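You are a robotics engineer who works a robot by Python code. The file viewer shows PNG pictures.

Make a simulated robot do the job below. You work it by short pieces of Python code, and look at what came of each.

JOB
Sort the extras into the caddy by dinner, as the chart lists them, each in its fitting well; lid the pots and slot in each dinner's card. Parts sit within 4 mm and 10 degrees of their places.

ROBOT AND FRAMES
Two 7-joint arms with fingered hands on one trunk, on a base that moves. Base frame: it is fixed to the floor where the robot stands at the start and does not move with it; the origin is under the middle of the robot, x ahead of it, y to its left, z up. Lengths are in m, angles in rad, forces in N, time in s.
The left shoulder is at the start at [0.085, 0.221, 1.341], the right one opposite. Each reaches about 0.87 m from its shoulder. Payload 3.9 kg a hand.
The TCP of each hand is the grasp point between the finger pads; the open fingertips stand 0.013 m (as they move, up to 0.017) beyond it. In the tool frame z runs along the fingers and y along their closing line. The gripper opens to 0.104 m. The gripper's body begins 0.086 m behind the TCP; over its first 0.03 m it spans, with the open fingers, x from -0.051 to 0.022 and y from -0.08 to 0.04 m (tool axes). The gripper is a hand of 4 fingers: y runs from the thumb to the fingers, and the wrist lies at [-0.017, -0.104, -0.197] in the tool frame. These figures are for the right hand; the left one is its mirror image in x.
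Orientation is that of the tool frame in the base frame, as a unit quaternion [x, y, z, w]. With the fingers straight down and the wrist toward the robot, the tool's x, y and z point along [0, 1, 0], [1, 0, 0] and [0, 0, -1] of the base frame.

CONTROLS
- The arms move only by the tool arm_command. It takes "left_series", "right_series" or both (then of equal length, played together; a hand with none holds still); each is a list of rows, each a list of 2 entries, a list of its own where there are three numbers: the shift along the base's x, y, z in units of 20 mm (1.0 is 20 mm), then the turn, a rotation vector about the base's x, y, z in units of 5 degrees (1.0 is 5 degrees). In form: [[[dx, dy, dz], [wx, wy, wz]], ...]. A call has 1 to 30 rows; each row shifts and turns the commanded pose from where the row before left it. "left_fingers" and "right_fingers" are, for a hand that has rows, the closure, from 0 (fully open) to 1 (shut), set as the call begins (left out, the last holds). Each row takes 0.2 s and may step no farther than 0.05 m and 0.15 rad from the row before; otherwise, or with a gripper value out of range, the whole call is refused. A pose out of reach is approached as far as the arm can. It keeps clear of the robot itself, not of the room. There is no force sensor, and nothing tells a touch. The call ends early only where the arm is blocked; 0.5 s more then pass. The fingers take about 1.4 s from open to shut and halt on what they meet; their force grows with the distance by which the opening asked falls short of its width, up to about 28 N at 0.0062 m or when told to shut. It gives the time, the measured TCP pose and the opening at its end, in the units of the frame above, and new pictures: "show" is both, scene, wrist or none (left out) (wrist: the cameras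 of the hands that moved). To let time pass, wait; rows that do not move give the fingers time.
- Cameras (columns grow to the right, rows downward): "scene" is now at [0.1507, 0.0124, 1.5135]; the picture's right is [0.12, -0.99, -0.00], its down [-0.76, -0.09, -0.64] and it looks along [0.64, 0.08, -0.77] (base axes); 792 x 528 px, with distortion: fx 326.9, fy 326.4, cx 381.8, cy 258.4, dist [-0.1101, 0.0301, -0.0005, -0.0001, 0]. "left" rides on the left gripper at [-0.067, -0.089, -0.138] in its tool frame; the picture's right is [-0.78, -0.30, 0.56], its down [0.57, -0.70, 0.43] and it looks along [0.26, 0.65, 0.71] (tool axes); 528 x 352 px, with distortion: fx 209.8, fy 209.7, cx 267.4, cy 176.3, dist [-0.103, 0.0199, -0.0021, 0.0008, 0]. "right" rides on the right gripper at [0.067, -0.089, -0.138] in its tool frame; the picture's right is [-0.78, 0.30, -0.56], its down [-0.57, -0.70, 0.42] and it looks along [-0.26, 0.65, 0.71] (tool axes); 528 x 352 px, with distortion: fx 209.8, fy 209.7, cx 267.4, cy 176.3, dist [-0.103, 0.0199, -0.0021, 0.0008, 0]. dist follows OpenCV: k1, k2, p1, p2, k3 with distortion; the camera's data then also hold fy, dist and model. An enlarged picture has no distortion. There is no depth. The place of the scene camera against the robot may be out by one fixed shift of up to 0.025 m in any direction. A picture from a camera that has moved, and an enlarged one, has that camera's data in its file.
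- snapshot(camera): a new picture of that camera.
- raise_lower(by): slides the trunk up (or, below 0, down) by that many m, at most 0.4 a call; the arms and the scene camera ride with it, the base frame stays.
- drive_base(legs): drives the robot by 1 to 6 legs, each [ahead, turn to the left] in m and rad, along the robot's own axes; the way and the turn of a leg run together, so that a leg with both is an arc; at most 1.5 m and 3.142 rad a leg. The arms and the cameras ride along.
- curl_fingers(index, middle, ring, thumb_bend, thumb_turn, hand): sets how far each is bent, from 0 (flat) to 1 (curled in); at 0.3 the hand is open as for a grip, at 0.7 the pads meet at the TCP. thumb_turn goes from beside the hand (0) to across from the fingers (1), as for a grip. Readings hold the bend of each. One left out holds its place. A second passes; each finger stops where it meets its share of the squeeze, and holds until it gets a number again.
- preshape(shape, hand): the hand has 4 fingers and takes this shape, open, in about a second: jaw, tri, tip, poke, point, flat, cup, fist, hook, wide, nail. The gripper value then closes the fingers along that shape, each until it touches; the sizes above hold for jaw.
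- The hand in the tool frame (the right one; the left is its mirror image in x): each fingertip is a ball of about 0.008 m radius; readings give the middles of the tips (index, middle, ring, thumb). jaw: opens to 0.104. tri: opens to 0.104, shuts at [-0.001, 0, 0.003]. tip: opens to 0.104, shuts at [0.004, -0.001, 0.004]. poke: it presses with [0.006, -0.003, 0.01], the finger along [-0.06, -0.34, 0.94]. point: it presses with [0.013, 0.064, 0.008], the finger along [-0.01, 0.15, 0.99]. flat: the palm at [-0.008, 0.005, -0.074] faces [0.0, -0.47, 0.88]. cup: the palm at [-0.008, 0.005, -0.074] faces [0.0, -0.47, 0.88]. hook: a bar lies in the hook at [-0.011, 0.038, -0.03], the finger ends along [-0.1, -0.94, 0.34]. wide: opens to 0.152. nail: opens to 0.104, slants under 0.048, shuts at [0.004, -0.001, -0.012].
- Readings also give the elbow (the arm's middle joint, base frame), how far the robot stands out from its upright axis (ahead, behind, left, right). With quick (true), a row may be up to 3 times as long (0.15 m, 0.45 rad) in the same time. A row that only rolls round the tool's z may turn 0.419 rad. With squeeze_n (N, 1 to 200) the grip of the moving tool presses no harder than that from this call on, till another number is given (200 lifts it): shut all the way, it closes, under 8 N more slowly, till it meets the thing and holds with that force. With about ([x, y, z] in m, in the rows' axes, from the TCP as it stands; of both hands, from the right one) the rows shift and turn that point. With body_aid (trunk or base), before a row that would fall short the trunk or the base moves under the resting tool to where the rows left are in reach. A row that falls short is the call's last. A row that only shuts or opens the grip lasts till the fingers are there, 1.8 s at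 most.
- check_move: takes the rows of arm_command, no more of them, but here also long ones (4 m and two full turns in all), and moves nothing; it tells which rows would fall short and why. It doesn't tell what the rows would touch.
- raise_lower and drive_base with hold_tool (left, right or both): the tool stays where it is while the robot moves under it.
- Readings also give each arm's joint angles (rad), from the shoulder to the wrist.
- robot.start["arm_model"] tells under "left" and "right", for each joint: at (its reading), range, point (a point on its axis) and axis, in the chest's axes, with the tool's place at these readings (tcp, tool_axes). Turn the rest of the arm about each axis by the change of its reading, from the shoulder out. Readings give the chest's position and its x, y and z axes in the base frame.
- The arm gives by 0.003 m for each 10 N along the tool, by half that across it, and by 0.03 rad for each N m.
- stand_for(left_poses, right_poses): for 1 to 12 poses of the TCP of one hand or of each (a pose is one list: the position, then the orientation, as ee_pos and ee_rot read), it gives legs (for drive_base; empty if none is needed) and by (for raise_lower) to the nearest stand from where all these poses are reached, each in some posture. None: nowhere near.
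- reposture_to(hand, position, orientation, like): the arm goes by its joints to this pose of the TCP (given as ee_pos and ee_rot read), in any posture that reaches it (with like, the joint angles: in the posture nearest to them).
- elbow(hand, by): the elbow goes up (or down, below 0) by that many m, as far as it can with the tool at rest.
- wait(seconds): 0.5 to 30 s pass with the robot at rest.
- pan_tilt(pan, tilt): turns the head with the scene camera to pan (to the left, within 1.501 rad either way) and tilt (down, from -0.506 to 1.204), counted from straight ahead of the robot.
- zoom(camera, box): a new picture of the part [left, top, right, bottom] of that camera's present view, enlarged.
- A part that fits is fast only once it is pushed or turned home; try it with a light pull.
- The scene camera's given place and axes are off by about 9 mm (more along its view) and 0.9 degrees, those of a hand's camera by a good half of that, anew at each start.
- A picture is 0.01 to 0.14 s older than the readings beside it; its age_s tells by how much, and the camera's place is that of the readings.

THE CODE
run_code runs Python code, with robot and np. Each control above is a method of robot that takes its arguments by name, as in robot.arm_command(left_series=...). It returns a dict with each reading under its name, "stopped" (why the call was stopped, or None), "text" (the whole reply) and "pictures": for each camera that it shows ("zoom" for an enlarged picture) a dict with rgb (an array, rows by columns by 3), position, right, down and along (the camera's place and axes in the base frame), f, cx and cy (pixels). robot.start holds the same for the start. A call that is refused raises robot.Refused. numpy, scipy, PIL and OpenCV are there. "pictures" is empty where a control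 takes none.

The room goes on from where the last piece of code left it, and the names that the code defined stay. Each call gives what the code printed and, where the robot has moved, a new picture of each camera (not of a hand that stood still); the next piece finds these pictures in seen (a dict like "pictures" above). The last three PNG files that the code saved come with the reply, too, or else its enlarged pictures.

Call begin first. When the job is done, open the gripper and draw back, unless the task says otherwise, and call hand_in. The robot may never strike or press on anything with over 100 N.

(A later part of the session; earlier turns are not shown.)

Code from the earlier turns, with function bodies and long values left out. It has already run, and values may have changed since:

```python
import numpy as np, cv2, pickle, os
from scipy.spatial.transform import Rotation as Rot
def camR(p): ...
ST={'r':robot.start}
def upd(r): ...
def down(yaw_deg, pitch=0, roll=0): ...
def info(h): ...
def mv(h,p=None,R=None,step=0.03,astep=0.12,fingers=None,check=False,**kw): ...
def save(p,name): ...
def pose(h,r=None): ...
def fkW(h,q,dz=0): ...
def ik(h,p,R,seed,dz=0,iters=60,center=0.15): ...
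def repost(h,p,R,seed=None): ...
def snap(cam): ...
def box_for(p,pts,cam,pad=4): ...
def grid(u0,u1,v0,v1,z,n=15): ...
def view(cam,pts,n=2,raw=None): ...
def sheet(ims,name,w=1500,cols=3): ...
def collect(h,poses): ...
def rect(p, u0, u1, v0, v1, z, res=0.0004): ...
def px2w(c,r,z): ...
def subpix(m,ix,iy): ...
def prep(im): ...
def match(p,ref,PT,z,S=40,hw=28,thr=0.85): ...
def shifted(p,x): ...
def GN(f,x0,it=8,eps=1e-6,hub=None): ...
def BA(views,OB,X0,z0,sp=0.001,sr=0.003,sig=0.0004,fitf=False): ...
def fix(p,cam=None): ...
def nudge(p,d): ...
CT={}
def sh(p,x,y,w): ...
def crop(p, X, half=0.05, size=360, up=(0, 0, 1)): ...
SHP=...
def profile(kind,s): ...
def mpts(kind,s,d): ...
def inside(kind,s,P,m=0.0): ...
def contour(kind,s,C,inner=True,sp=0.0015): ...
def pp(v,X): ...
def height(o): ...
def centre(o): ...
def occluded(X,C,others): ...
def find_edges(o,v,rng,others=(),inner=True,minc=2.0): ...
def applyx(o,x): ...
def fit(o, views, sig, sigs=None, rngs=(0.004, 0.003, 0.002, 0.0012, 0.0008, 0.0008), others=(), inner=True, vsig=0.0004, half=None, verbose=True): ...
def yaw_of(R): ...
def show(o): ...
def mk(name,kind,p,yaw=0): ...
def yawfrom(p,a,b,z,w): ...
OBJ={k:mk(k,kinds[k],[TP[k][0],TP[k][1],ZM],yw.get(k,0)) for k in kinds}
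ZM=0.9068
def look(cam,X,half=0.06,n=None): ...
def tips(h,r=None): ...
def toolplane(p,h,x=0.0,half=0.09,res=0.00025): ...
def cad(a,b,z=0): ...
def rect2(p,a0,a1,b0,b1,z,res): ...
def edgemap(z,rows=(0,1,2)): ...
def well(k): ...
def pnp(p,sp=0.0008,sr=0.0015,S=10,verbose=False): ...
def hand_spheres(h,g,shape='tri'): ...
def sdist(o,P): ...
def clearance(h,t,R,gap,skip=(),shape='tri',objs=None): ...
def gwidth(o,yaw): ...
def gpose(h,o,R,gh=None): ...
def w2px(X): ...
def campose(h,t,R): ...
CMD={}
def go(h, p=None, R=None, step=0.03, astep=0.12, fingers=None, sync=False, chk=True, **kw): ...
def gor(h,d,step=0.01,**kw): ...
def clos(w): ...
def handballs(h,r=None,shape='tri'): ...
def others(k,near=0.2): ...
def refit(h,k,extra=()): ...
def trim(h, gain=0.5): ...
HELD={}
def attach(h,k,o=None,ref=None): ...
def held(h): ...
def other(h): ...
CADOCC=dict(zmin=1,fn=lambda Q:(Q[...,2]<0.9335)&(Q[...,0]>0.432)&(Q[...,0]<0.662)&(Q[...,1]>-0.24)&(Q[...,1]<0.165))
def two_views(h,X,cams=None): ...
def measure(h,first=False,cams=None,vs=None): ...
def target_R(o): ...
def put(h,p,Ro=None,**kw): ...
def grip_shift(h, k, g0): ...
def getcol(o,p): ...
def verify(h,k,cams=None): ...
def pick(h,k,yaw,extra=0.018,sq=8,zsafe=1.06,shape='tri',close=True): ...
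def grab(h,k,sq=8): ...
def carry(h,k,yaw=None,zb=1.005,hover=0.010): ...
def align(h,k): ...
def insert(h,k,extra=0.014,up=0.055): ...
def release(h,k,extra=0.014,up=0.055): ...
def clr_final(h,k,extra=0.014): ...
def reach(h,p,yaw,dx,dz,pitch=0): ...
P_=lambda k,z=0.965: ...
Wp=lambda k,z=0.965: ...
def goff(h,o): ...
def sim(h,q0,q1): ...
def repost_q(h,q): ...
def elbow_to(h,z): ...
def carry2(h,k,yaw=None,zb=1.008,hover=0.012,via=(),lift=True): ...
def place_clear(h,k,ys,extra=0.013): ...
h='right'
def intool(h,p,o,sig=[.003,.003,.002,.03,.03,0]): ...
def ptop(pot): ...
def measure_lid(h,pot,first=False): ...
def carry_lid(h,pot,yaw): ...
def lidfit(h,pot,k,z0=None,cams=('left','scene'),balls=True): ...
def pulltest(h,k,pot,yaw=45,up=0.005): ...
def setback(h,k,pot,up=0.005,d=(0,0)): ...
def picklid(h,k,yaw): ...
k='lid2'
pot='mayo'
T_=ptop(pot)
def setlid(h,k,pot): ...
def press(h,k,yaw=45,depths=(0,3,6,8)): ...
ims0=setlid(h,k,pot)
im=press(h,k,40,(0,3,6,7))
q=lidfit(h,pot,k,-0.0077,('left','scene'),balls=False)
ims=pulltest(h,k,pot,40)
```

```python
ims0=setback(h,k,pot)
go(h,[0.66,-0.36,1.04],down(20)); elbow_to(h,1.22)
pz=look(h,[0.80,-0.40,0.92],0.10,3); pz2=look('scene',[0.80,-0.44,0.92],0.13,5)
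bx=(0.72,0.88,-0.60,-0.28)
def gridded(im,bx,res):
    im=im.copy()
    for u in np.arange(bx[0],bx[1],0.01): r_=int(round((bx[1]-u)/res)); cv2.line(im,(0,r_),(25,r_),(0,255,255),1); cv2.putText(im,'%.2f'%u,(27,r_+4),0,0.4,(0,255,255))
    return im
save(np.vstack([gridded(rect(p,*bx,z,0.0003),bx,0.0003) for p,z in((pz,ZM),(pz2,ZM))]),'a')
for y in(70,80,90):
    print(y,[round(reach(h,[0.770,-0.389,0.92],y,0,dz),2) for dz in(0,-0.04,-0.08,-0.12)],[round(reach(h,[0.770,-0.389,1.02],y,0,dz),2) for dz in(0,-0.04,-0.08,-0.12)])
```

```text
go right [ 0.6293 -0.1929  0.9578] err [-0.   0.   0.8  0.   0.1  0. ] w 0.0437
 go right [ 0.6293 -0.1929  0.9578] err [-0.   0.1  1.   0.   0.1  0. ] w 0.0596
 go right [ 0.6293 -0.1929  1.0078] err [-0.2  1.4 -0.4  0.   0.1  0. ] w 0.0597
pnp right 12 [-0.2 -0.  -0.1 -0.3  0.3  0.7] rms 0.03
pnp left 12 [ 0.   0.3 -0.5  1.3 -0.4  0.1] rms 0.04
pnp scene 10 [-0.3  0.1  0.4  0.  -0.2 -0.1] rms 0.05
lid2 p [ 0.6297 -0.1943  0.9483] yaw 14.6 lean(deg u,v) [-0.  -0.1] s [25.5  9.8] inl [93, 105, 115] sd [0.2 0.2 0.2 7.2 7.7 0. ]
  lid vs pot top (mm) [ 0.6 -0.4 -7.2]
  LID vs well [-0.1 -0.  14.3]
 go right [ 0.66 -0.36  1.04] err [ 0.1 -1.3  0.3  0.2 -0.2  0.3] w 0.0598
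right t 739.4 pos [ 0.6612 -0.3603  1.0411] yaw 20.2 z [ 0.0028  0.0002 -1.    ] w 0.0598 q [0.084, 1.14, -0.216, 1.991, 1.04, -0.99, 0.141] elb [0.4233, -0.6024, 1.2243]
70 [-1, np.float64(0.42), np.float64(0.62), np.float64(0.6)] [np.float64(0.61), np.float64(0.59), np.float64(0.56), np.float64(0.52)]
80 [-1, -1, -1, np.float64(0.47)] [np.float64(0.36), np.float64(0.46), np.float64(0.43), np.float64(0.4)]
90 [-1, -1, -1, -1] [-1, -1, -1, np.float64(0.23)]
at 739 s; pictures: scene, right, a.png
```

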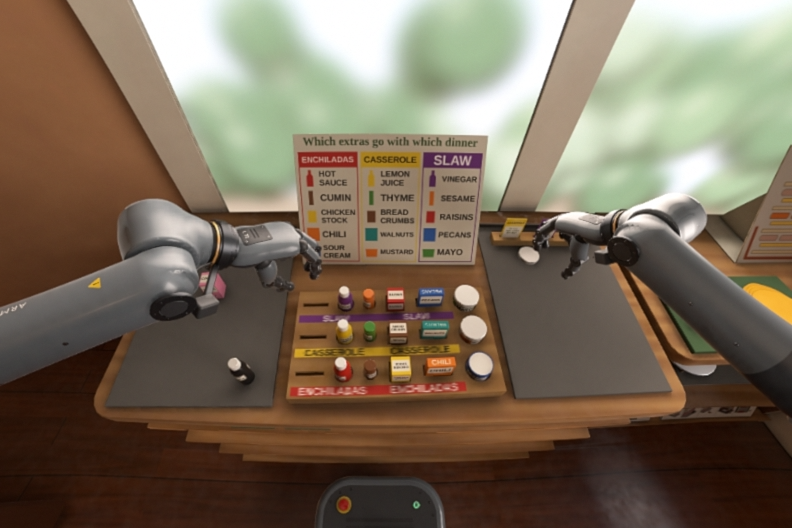

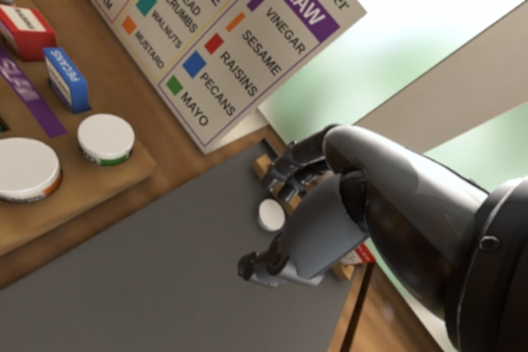

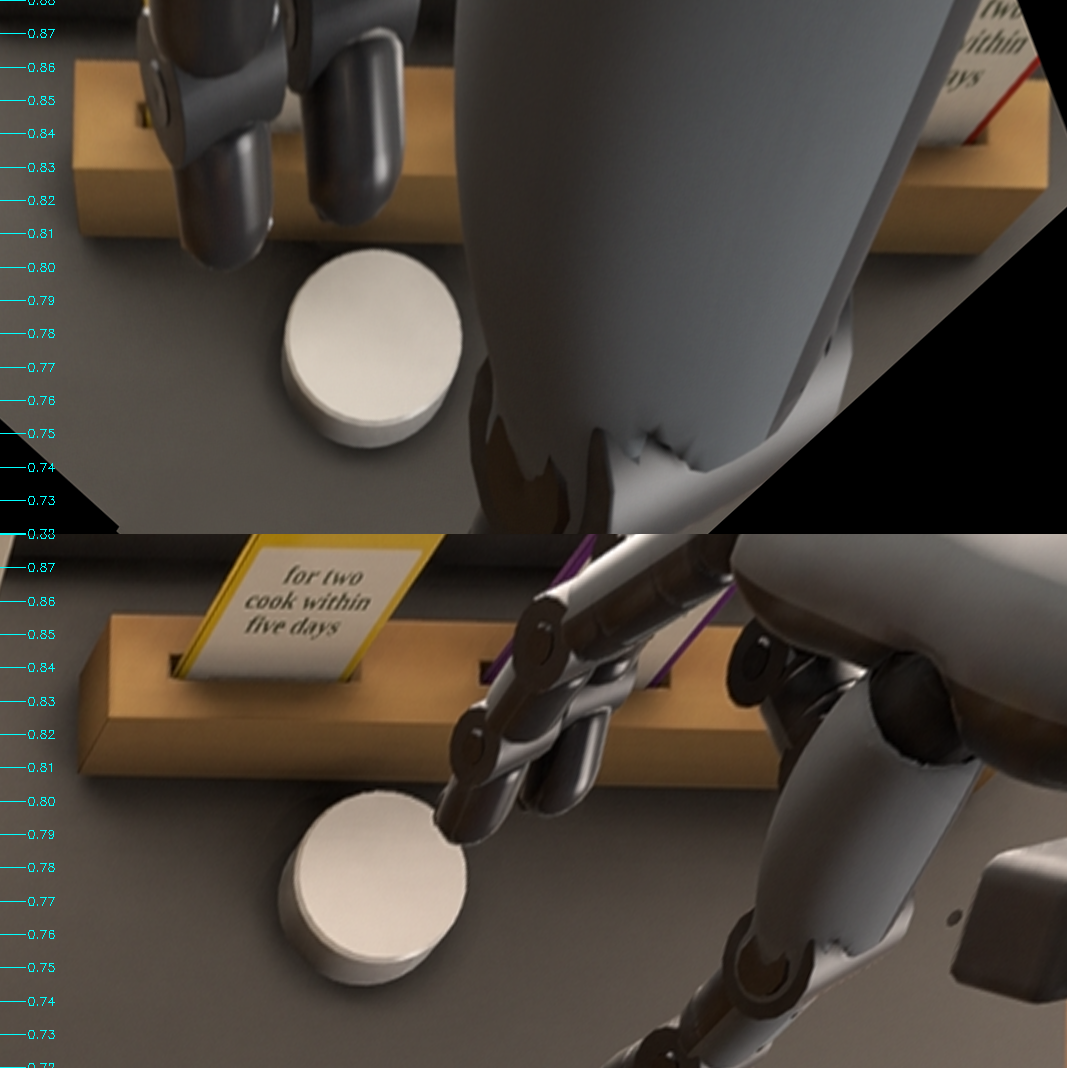

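```python
OBJ['holder']=dict(name='holder',kind='flat',s=np.array([0.030,0.272,0.0185]),p=np.array([0.8213,-0.44,ZM]),R=Rot.from_euler('z',-1.2,degrees=True))
k='lid1'; pot='sour'; o=OBJ[k]
print([(y,clearance(h,gpose(h,o,down(y)),down(y),0.062,skip=[k])) for y in(65,70,75,80)])
go(h,[0.68,-0.38,1.17],down(45)); go('left',[0.60,0.17,1.21])
r=upd(robot.raise_lower(by=-0.12))
for hh in('left','right'): CMD[hh]=pose(hh); info(hh)
print(mv(h,[0.770,-0.389,1.02],down(76),check=True))
```

```text
[(65, (np.float64(-0.0001819305789220252), 'holder')), (70, (np.float64(0.003158416794772129), 'holder')), (75, (np.float64(0.006698972773131242), 'holder')), (80, (np.float64(0.007446105762754179), 'cardC'))]
 go right [ 0.68 -0.38  1.17] err [-2.4  1.1 -0.9 -0.5  0.3  0. ] w 0.0598
 go left [0.6  0.17 1.21] err [-0.5 -0.8  0.2 -0.4 -0.2  0.3] w 0.0259
left t 744.3 pos [0.601  0.1689 1.0892] yaw -54.7 z [ 0.103  -0.1489 -0.9835] w 0.0259 q [0.237, 1.611, -0.091, 2.381, 1.759, -0.805, -0.075] elb [0.2141, 0.3649, 1.2443]
right t 744.3 pos [ 0.6782 -0.38    1.0504] yaw 44.9 z [-0.0039 -0.007  -1.    ] w 0.0598 q [0.393, 1.25, -0.101, 1.796, 1.607, -1.318, -0.417] elb [0.4787, -0.5975, 1.157]
every row is in reach
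right fingertips at the last pose, as now bent (base frame): [[0.921, -0.335, 1.015], [0.942, -0.335, 1.015], [0.961, -0.381, 1.073], [0.931, -0.412, 1.016]]
at 744 s; pictures: scene, right, left
```

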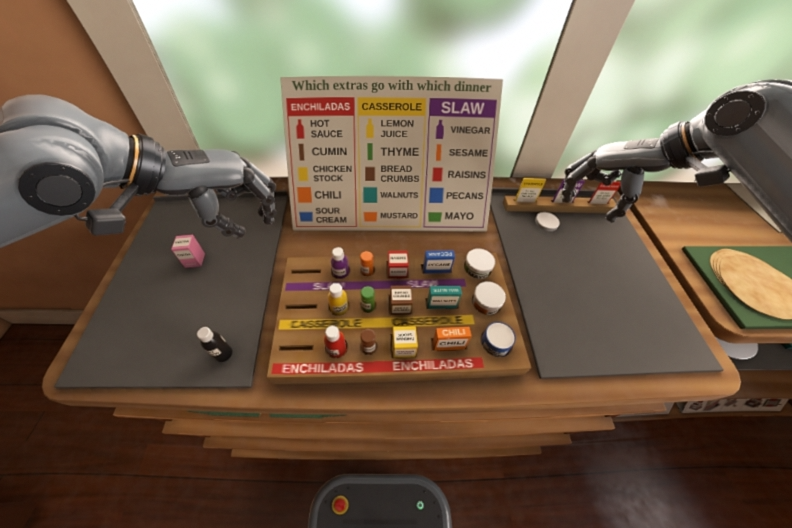

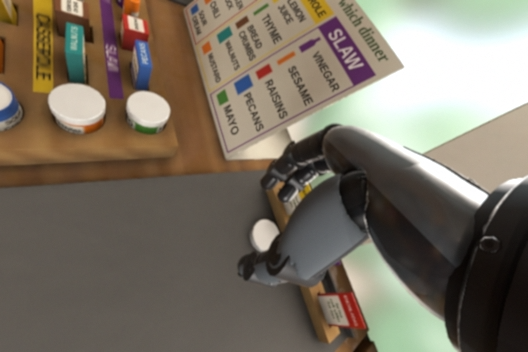

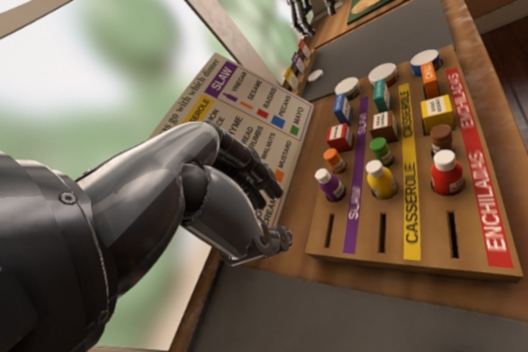

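```python
go(h,[0.66,-0.36,1.05],down(72)); info(h)
p=look('left',pose(h)[0]+[0,0,0.05],0.07)
def toolplane_x(p,h,y,res=0.00025):
    t,R=pose(h); xs=np.arange(-0.08,0.06,res); zs=np.arange(-0.12,0.03,res); X_,Zz=np.meshgrid(xs,zs)
    a=pp(p,t+R.apply(np.c_[X_.ravel(),np.full(X_.size,y),Zz.ravel()])).astype(np.float32).reshape(*X_.shape,2); im=cv2.remap(p['rgb'],a[...,0],a[...,1],cv2.INTER_CUBIC)
    for v in np.arange(-0.07,0.051,0.01): cv2.line(im,(int((v+.08)/res),0),(int((v+.08)/res),2000),(0,255,255) if abs(v)<1e-6 else (0,130,130),1)
    for v in np.arange(-0.11,0.021,0.01): cv2.line(im,(0,int((v+.12)/res)),(2000,int((v+.12)/res)),(0,255,255) if abs(v)<1e-6 else (0,130,130),1)
    return im
save(toolplane_x(p,h,0.022),'a')
```

```text
go right [ 0.66 -0.36  1.05] err [-0.5  0.4 -0.4 -0.  -0.5  0.1] w 0.0598
right t 745.6 pos [ 0.6595 -0.3596  1.0496] yaw 72.1 z [ 0.0082 -0.0003 -1.    ] w 0.0598 q [0.506, 1.176, -0.129, 1.686, 1.792, -1.55, -0.857] elb [0.5017, -0.5803, 1.1513]
at 746 s; pictures: scene, right, a.png
```

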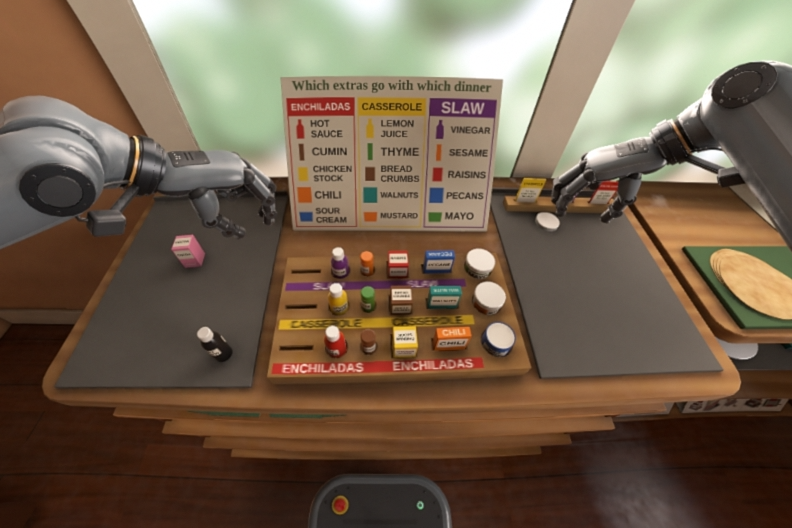

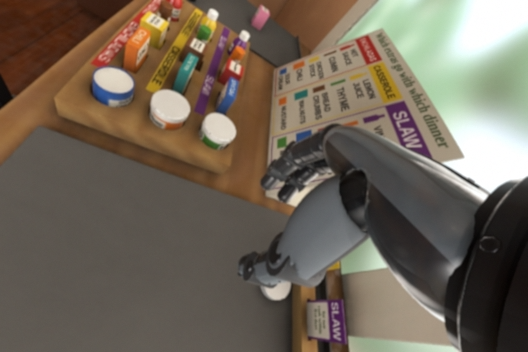

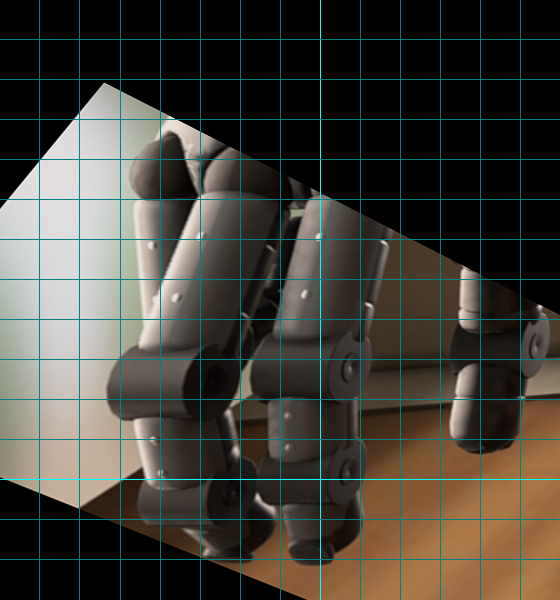

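```python
def picklid(h,k,yaw,off=(0,0,0)):
    o=OBJ[k]; Rg=down(yaw,1.0); g=gpose(h,o,Rg)+off
    go(h,[g[0],g[1],1.02],Rg,fingers=clos(0.062)); trim(h); go(h,[g[0],g[1],0.975],step=0.02); trim(h); info(h)
    q=refit(h,k); OBJ[k]=q; g=gpose(h,q,Rg)+off; assert np.linalg.norm(q['p']-o['p'])<0.003
    go(h,[g[0],g[1],0.950],step=0.008); trim(h,0.4); go(h,[g[0],g[1],0.937],step=0.006); trim(h,0.4); go(h,[g[0],g[1],0.927],step=0.005,fingers=clos(0.059)); trim(h,0.3)
    go(h,[g[0],g[1],0.9198],step=0.002); print((tips(h)[:,2]-ZM)*1000); info(h)
    go(h,fingers=1.0,squeeze_n=3); go(h); print(ST['r'][h+'_fingertips'],(tips(h)[:,2]-ZM)*1000)
    grip_shift(h,k,None); attach(h,k,ref=(CMD[h][0]+[0,0,0.001],CMD[h][1])); gor(h,[-0.002,0,0.008],step=0.003)
    p=look(h,centre(held(h)),0.05); qq=intool(h,p,held(h)); pc=(qq['p']-p['position'])@camR(p); pl=CT[h][0]+CT[h][1].apply(pc)
    HELD[h]=(k,pl,CT[h][1]*Rot.from_matrix(camR(p).T)*qq['R']); return q['ims']+qq['ims']
ims=picklid(h,k,77,np.array([-0.004,0,0])); sheet(ims,'a',cols=2,w=1000)
```

```text
go right [ 0.7658 -0.3883  1.02  ] err [-1.9 -0.4 -1.4  0.3 -0.1 -0.2] w 0.0617
 go right [ 0.7658 -0.3883  0.975 ] err [ 0.9  0.3 -0.4  0.1 -0.1 -0.1] w 0.0617
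right t 748.0 pos [ 0.7667 -0.388   0.9746] yaw 76.8 z [ 0.0071  0.0209 -0.9998] w 0.0617 q [0.958, 0.848, -0.386, 0.86, 1.599, -1.62, -1.326] elb [0.5918, -0.471, 1.1573]
lid1 p [ 0.7716 -0.3892  0.9068] yaw 0.0 lean(deg u,v) [0. 0.] s [25.5  9.8] inl [95] sd [0.2 0.2 0.  0.  0.  0. ]
  shift [ 1.4 -0.3  0. ]
 go right [ 0.7672 -0.3886  0.95  ] err [-0.2  0.3 -1.2  0.1  0.  -0. ] w 0.0617
 go right [ 0.7672 -0.3886  0.937 ] err [ 1.7 -1.8  0.2 -0.1  0.   0.2] w 0.0617
 go right [ 0.7672 -0.3886  0.927 ] err [ 0.8  0.3  1.  -0.1 -0.1  0.1] w 0.0584
 go right [ 0.7672 -0.3886  0.9198] err [ 0.9  0.7  1.6 -0.2 -0.   0.1] w 0.0586
[11.9523 11.6921 68.7321 10.7189]
right t 752.6 pos [ 0.7681 -0.3879  0.9214] yaw 77.0 z [ 0.0061  0.017  -0.9998] w 0.0586 q [0.948, 0.778, -0.405, 0.738, 1.562, -1.557, -1.431] elb [0.5948, -0.4571, 1.1432]
 go right [ 0.7672 -0.3886  0.9198] err [ 1.1  0.7  1.6 -0.2 -0.   0.1] w 0.0421
 go right [ 0.7672 -0.3886  0.9198] err [ 0.7  0.2  1.8 -0.2 -0.  -0.3] w 0.0419
[[0.0085, 0.0244, 0.0042], [-0.0111, 0.0269, 0.0037], [-0.0304, -0.0061, -0.0596], [0.0002, -0.0349, 0.0028]] [11.0216 11.6078 74.3446 11.3723]
  expected slide [-0.7 -2.9 -0.1]
 go right [ 0.7652 -0.3886  0.9278] err [-0.7  0.7 -0.2  0.1  0.  -0. ] w 0.0413
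in camera [ -4.34  47.25 178.64] tool [-4.4 -4.8 13.2] axis [0.3 1.3] [45]
at 755 s; pictures: scene, right, a.png
```

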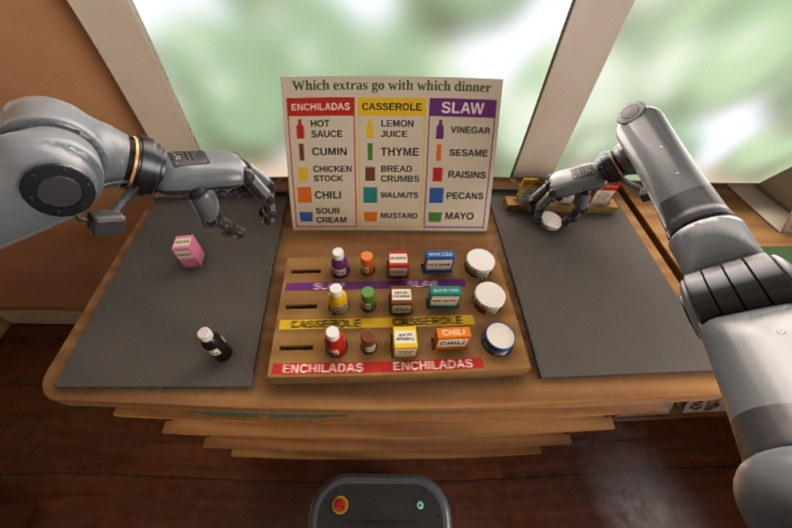

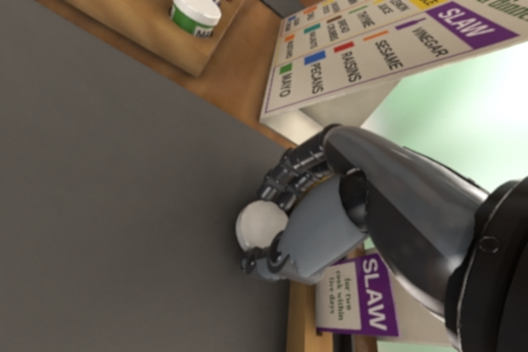

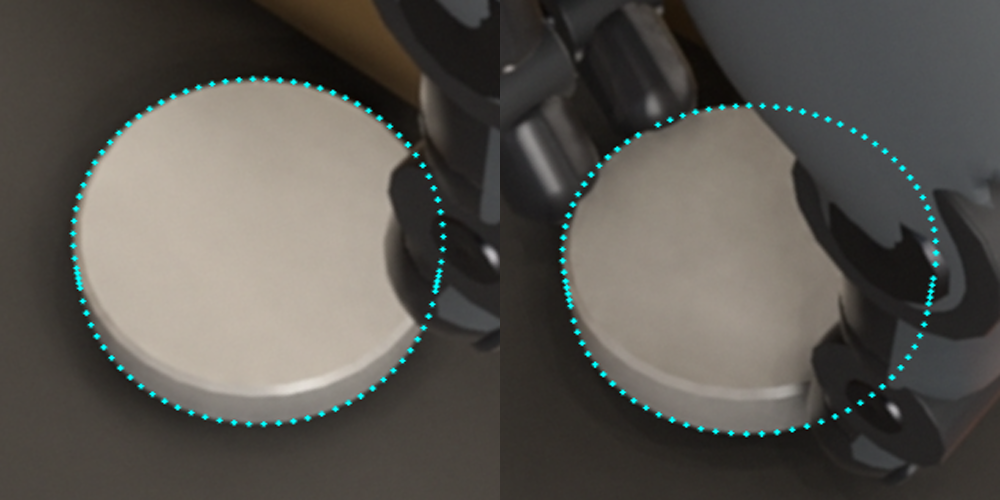

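```python
gor(h,[-0.05,0,0.002],step=0.012); o=held(h); Ro=target_R(dict(o,R=Rot.from_euler('z',-30,degrees=True)*o['R']))
put(h,[0.68,-0.39,ZM+0.008],Ro,step=0.012,astep=0.08); info(h)
p=look(h,centre(held(h)),0.05); qq=intool(h,p,held(h))
put(h,[0.68,-0.39,ZM+0.0005],Ro,step=0.002); o=held(h); go(h,fingers=clos(0.066)); HELD.pop(h); gor(h,[0,0,0.06],step=0.012)
o['p'][2]=ZM; o['R']=Rot.identity(); OBJ[k]=o
r=upd(robot.raise_lower(by=0.13))
for hh in('left','right'): CMD[hh]=pose(hh); info(hh)
go('left',[0.58,0.12,1.10],down(-55,10)); info('left')
ims=picklid(h,k,25); sheet(qq['ims']+ims,'a',cols=3,w=1500)
```

```text
go right [ 0.7152 -0.3886  0.9298] err [-0.6  0.6  0.1  0.1  0.  -0.1] w 0.0412
 go right [ 0.6799 -0.3838  0.9282] err [-0.8 -0.1  1.5  0.2 -0.2  0.1] w 0.0411
right t 758.8 pos [ 0.6791 -0.3839  0.9297] yaw 47.0 z [ 0.0151  0.0237 -0.9996] w 0.0411 q [0.272, 1.115, -0.194, 1.702, 1.531, -1.145, -0.614] elb [0.4652, -0.5887, 1.1083]
in camera [ -4.34  47.27 179.28] tool [-4.6 -4.4 13.7] axis [0.4 1.7] [44]
 go right [ 0.6799 -0.3838  0.9207] err [ 0.6 -0.2  1.7  0.2 -0.2  0.5] w 0.0415
 go right [ 0.6799 -0.3838  0.9207] err [ 0.5  1.   0.5  0.2 -0.2  0.3] w 0.0748
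 go right [ 0.6799 -0.3838  0.9807] err [ 0.4  1.5  1.3  0.2 -0.2  0.2] w 0.066
left t 765.2 pos [0.6001 0.1693 1.2193] yaw -54.7 z [ 0.1007 -0.1474 -0.9839] w 0.0259 q [0.237, 1.609, -0.094, 2.381, 1.754, -0.805, -0.073] elb [0.2153, 0.3679, 1.3709]
right t 765.2 pos [ 0.6797 -0.3839  1.1095] yaw 47.3 z [ 0.0133  0.0246 -0.9996] w 0.066 q [0.309, 1.175, -0.141, 1.744, 1.583, -1.216, -0.559] elb [0.4713, -0.5948, 1.2594]
 go left [0.58 0.12 1.1 ] err [ 0.6 -0.5  0.2  0.2  0.  -0.4] w 0.0259
left t 766.7 pos [0.5806 0.1195 1.1002] yaw -55.4 z [ 0.0984 -0.1401 -0.9852] w 0.0259 q [0.25, 1.36, -0.534, 2.435, 1.131, -0.723, 0.126] elb [0.234, 0.3606, 1.2943]
 go right [ 0.6802 -0.3894  1.02  ] err [-0.6  0.5  0.5  0.2 -0.   0.1] w 0.0619
 go right [ 0.6802 -0.3894  0.975 ] err [-0.4  0.   0.1  0.1 -0.2  0. ] w 0.0619
right t 768.9 pos [ 0.6798 -0.3893  0.9751] yaw 25.1 z [ 0.0189  0.0104 -0.9998] w 0.0619 q [0.141, 1.037, -0.304, 1.733, 1.129, -0.866, -0.164] elb [0.4345, -0.5813, 1.2093]
lid1 p [ 0.6817 -0.3873  0.9068] yaw 0.0 lean(deg u,v) [0. 0.] s [25.5  9.8] inl [103] sd [0.2 0.2 0.  0.  0.  0. ]
  shift [1.7 2.7 0. ]
Traceback (most recent call last):
  File "code92", line 10, in <module>
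    ims=picklid(h,k,25); sheet(qq['ims']+ims,'a',cols=3,w=1500)
  File "code91", line 5, in picklid
    q=refit(h,k); OBJ[k]=q; g=gpose(h,q,Rg)+off; assert np.linalg.norm(q['p']-o['p'])<0.003
                                                        ^^^^^^^^^^^^^^^^^^^^^^^^^^^^^^^^^^^
AssertionError
at 769 s; pictures: scene, right, left, 1926_zoom.png, 1939_zoom.png
```

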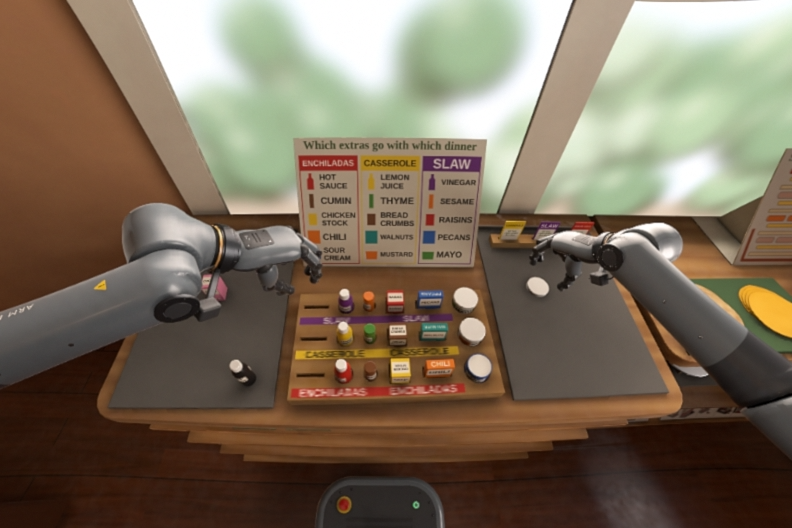

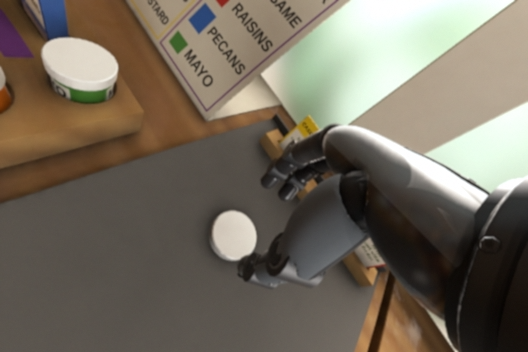

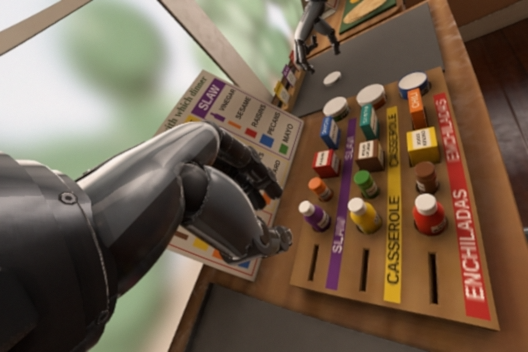

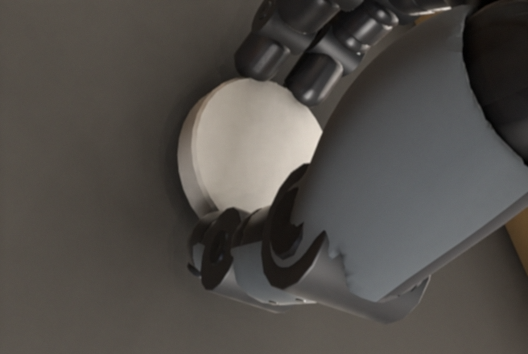

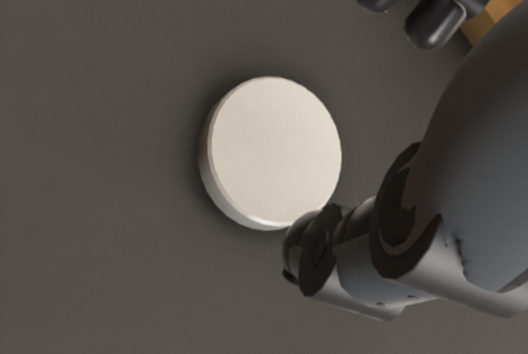

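```python
o=OBJ[pot]; vs=two_views(h,centre(o)+[0,0,0.015],('left','scene'))
qq=fit(o,vs,[.001,.001,.001,.005,.005,0],others=others(pot)+[CADOCC],vsig=0.00015,rngs=(.0015,.001,.0008,.0008)); print(pot,'moved',np.round((qq['p']-o['p'])*1000,1)); OBJ[pot]=qq
ims=picklid(h,k,25); assert HELD[h][1][2]<0.0165
carry_lid(h,pot,47); q=measure_lid(h,pot); ims+=q['ims']
T_=ptop(pot); put(h,T_+[0,0,0.0025],target_R(held(h)),step=0.003); q=measure_lid(h,pot); sheet(ims+q['ims'],'a',cols=4,w=1600)
print(clearance(h,CMD[h][0]-[0,0,0.0105],CMD[h][1],0.060,skip=[k,pot]))
```

```text
pnp left 12 [ 0.4  0.4 -0.5 -0.3  0.2  0.6] rms 0.06
pnp scene 25 [ 0.1  0.2  0.  -0.4  0.2 -0.2] rms 0.04
sour p [ 0.4827 -0.1963  0.9094] yaw 10.0 lean(deg u,v) [0.1 0.3] s [23.1 46. ] inl [108, 112] sd [0.2 0.2 0.3 3.9 4.2 0. ]
sour moved [ 0.  -0.1 -0.1]
 go right [ 0.6819 -0.3867  1.02  ] err [-0.4 -0.6  1.9 -0.3  0.2 -0.3] w 0.0619
 go right [ 0.6819 -0.3867  0.975 ] err [ 0.2 -0.1 -0.9 -0.1  0.1 -0.2] w 0.0619
right t 770.9 pos [ 0.6821 -0.3868  0.9741] yaw 24.7 z [ 0.0125  0.0026 -0.9999] w 0.0619 q [0.154, 1.028, -0.316, 1.731, 1.108, -0.873, -0.145] elb [0.4374, -0.5794, 1.2051]
lid1 p [ 0.6819 -0.3871  0.9068] yaw 0.0 lean(deg u,v) [0. 0.] s [25.5  9.8] inl [99] sd [0.2 0.2 0.  0.  0.  0. ]
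  shift [0.1 0.2 0. ]
 go right [ 0.682  -0.3865  0.95  ] err [-1.8  1.1  0.2 -0.1  0.  -0.1] w 0.0619
 go right [ 0.682  -0.3865  0.937 ] err [ 0.6  0.4 -0.3 -0.   0.  -0.1] w 0.0619
 go right [ 0.682  -0.3865  0.927 ] err [ 1.1 -0.7  0.2  0.1 -0.1 -0. ] w 0.0586
 go right [ 0.682  -0.3865  0.9198] err [-0.   0.3  1.1  0.1  0.  -0.1] w 0.0585
[10.3839 10.7921 68.2978 11.1946]
right t 775.0 pos [ 0.682  -0.3862  0.9209] yaw 24.6 z [ 0.0123  0.0054 -0.9999] w 0.0585 q [0.164, 0.949, -0.38, 1.613, 1.077, -0.791, -0.213] elb [0.4402, -0.5656, 1.1862]
 go right [ 0.682  -0.3865  0.9198] err [-0.4  0.4  1.3 -0.1  0.2 -0. ] w 0.044
 go right [ 0.682  -0.3865  0.9198] err [-0.4  0.5  1.2 -0.1  0.2 -0. ] w 0.0426
[[0.0092, 0.0275, 0.0044], [-0.011, 0.0282, 0.004], [-0.0306, -0.0062, -0.0589], [0.0001, -0.0342, 0.0029]] [10.0522 10.4983 73.0957 10.9644]
  expected slide [-1.3 -0.6 -0. ]
 go right [ 0.68   -0.3865  0.9278] err [ 0.5 -1.4 -0.7  0.  -0.  -0. ] w 0.0425
in camera [ -7.23  44.09 179.67] tool [-0.6 -2.7 14.2] axis [-0.4  0.9] [54]
 go right [ 0.68   -0.3865  1.0043] err [-0.6 -0.2  0.1 -0.   0.  -0. ] w 0.036
 go right [ 0.484  -0.3177  1.0043] err [ 0.1  0.1 -0.9  0.  -0.2 -0.3] w 0.0
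 go right [ 0.484  -0.1938  1.0043] err [ 0.3 -1.  -1.7 -0.  -0.1 -0.1] w 0.0
 go right [ 0.484  -0.1938  0.9767] err [-0.5 -0.2 -0.5 -0.  -0.1 -0.1] w 0.0
right t 785.9 pos [ 0.4834 -0.1939  0.9762] yaw 46.9 z [ 0.0172  0.0066 -0.9998] w 0.0 q [-0.333, 1.018, -0.398, 2.45, 0.703, -0.895, -0.045] elb [0.3245, -0.6061, 1.1965]
pnp right 6 [-0.  -0.   0.2  0.2 -0.1 -0.3] rms 0.04
pnp left 12 [ 0.4  0.5 -0.3 -0.3  0.4  0.6] rms 0.05
pnp scene 23 [ 0.1  0.2  0.1 -0.3  0.2 -0.2] rms 0.04
lid1 p [ 0.4833 -0.1966  0.9622] yaw 22.3 lean(deg u,v) [-0.1 -0. ] s [25.5  9.8] inl [17, 4, 29] sd [ 0.3  0.3  0.6 11.7 11.6  0. ]
  lid vs pot top (mm) [ 0.5 -0.5  6.8] moved in fit [ 0.5 -0.5 -0.2]
 go right [ 0.4835 -0.1932  0.9724] err [-0.2 -0.2  0.3 -0.1 -0.2 -0.1] w 0.0
pnp right 6 [-0.4  0.1 -0.4 -0.2  0.4  0.2] rms 0.03
pnp left 12 [ 0.4  0.5 -0.4 -0.3  0.3  0.4] rms 0.05
pnp scene 24 [ 0.1  0.2  0.1 -0.2  0.1 -0.2] rms 0.04
lid1 p [ 0.4849 -0.1956  0.9582] yaw 22.3 lean(deg u,v) [-0.1  0. ] s [25.5  9.8] inl [26, 28, 22] sd [ 0.3  0.3  0.4 11.3 11.3  0. ]
  lid vs pot top (mm) [2.1 0.4 2.8] moved in fit [2.1 0.4 0.3]
(np.float64(0.009371751378333834), 'chili')
at 787 s; pictures: scene, right, a.png
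```

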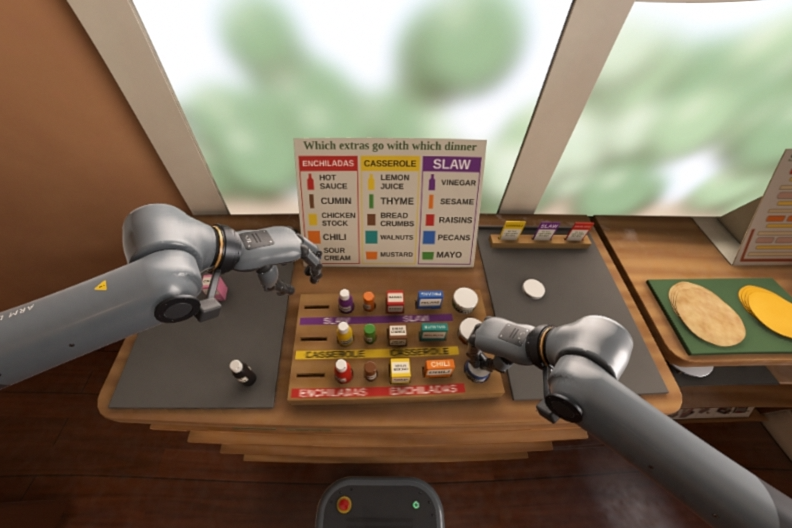

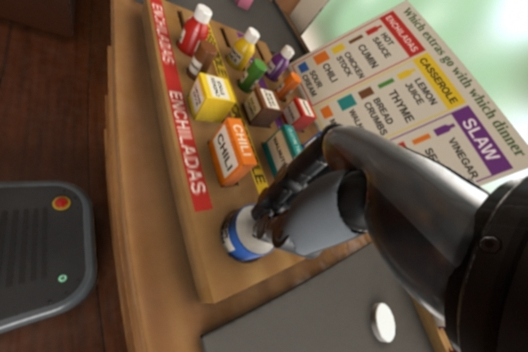

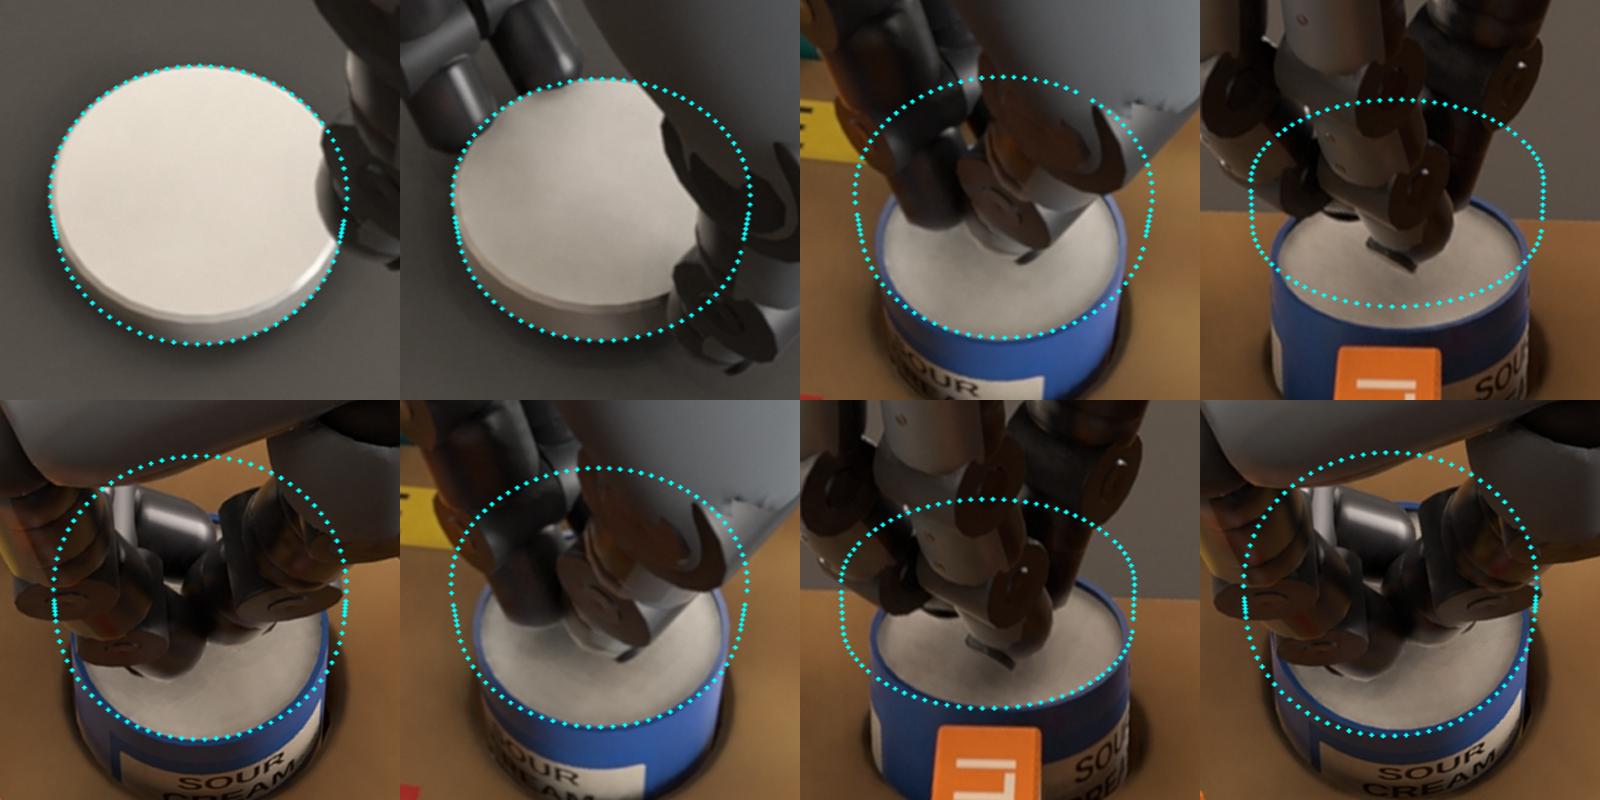

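```python
import inspect
h='right'; HELD.pop('right',None)
gor(h,[0,0,0.06],step=0.012); 
go(h,[0.56,-0.33,1.06],down(35,1.0),fingers=clos(0.062)); trim(h)
OBJ['lid1']=dict(OBJ['lid1'],p=np.array([0.68,-0.38,ZM]),R=Rot.identity())
a=look('scene',[0.68,-0.38,ZM],0.09); b=look('right',[0.68,-0.38,ZM],0.09)
c=look('scene',ptop('sour'),0.06); d=look('right',ptop('sour'),0.06)
sheet([crop(a,[0.68,-0.38,ZM],0.08,600),crop(b,[0.68,-0.38,ZM],0.08,600),crop(c,ptop('sour'),0.05,600),crop(d,ptop('sour'),0.05,600)],'s1',cols=2,w=1200)
print(OBJ['lid1']['s'], SHP)
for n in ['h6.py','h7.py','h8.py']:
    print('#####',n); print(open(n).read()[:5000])
```

```text
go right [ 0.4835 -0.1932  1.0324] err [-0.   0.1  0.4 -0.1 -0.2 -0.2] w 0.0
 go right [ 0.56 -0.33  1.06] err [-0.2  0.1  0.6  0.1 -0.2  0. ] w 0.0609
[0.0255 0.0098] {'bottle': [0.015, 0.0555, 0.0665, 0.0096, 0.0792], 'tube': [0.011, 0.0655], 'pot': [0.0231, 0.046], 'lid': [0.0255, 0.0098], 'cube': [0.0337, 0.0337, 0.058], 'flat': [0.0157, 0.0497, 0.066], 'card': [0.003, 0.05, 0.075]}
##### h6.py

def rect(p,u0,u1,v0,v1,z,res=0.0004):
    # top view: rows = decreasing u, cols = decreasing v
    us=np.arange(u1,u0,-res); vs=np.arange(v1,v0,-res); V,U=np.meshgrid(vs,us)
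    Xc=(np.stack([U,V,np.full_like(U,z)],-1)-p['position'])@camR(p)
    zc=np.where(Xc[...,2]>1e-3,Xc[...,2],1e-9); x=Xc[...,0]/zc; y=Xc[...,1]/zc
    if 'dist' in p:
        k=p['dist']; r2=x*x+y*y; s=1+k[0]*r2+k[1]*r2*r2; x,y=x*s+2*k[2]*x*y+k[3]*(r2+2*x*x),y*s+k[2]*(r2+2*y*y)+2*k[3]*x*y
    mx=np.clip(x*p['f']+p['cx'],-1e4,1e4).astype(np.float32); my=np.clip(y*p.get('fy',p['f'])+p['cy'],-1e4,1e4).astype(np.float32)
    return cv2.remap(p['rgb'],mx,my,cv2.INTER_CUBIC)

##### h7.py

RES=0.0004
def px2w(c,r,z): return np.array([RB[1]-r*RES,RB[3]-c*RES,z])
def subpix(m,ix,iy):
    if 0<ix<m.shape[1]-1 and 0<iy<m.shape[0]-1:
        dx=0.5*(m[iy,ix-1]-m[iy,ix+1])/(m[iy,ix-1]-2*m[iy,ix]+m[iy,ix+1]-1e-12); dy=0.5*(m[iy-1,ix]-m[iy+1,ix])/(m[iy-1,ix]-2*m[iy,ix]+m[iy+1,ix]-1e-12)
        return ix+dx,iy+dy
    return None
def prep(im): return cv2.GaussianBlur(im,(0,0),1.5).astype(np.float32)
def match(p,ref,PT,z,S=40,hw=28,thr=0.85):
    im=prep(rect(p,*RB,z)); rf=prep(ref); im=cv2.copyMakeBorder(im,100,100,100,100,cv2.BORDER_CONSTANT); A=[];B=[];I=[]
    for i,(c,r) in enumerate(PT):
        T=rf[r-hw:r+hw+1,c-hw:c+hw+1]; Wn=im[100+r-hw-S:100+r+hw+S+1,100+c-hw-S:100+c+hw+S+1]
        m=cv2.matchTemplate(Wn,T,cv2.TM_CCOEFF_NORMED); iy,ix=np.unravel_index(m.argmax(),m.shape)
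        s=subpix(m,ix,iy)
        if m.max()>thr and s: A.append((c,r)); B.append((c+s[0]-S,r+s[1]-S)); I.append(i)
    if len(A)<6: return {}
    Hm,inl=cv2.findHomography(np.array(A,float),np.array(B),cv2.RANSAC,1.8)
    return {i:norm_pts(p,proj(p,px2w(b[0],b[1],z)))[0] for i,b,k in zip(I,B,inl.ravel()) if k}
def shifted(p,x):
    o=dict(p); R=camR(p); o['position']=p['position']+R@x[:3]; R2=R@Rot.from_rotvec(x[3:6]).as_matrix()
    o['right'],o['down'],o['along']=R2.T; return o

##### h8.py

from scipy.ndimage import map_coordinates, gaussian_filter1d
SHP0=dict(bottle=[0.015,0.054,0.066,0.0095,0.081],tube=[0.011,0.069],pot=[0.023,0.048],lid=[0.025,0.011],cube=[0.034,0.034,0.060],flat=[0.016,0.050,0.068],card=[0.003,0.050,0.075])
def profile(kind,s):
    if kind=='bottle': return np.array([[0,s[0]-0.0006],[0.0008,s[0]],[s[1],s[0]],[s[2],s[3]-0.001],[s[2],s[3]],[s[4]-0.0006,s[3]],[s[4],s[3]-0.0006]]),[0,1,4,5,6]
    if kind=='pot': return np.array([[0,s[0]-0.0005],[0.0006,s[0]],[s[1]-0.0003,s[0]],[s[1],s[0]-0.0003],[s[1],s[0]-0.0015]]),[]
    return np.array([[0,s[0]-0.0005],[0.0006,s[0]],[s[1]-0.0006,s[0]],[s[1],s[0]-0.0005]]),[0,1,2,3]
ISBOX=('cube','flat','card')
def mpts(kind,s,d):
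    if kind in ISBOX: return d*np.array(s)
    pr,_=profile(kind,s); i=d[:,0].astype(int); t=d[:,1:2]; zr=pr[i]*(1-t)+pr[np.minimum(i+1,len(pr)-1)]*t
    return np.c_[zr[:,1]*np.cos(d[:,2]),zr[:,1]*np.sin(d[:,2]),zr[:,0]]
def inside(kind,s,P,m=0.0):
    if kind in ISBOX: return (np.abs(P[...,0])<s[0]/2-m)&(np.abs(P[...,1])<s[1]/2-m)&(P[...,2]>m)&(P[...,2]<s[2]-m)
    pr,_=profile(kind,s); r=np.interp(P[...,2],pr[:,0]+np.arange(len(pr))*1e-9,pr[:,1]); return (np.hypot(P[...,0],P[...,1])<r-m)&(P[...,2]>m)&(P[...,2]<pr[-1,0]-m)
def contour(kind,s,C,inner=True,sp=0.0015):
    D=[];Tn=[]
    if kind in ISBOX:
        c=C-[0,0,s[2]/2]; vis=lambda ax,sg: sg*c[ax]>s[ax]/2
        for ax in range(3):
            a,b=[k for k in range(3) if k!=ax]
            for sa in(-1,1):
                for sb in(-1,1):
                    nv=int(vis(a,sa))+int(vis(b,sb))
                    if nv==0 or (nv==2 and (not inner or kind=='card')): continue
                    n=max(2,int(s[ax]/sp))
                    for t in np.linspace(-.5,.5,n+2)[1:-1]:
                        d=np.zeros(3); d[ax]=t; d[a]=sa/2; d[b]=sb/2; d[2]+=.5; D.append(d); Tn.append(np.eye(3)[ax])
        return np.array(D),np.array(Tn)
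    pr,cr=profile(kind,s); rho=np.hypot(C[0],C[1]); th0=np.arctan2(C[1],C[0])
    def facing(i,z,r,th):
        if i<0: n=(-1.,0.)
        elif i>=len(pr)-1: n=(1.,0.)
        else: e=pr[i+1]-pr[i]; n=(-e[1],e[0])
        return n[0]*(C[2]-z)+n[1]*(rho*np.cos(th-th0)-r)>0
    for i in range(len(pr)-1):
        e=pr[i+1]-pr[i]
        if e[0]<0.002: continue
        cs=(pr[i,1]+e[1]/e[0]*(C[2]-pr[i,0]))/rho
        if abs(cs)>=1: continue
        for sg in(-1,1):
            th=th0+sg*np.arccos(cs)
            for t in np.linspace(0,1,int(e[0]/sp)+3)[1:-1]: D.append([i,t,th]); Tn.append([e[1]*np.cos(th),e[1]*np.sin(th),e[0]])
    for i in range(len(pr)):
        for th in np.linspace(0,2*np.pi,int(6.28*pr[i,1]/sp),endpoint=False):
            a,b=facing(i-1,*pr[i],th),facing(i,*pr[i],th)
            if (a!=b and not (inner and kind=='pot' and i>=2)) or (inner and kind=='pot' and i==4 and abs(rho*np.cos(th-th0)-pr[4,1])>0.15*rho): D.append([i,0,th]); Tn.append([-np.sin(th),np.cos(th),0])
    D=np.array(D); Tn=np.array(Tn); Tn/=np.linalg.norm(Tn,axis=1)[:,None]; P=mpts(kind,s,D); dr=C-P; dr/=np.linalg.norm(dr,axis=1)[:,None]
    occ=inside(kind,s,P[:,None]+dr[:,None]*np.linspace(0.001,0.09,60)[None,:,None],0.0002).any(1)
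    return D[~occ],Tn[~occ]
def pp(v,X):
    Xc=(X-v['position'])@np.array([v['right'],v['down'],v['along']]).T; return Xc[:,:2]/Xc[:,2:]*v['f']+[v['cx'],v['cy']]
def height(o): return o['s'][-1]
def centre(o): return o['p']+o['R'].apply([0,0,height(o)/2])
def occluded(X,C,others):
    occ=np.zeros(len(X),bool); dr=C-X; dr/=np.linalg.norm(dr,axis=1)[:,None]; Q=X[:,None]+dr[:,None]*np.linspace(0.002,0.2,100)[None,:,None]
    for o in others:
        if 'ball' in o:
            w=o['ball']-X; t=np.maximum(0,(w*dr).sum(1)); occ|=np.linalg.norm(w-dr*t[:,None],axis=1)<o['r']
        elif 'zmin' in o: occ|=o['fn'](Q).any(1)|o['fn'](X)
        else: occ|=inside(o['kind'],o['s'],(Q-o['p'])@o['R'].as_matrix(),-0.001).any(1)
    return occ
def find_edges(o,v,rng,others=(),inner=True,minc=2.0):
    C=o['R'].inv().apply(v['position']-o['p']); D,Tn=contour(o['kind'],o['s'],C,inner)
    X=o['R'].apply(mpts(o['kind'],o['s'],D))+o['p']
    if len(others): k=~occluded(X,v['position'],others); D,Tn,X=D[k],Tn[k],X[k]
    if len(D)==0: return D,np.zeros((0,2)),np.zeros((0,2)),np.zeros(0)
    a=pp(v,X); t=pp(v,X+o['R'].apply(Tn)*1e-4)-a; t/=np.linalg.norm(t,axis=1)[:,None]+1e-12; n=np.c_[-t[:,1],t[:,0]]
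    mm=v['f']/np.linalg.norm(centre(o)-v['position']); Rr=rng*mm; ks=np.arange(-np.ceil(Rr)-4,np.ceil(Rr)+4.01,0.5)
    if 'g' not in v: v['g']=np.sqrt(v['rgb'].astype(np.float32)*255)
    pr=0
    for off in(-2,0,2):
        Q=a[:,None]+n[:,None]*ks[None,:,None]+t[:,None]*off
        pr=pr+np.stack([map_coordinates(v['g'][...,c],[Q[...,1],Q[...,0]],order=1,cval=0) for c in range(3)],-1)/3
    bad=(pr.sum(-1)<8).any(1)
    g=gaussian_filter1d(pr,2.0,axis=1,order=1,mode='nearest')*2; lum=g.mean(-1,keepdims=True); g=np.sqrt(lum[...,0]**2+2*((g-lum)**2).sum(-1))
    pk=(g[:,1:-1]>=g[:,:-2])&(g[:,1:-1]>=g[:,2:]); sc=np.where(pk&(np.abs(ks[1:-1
at 790 s; pictures: scene, right, s1.png
```

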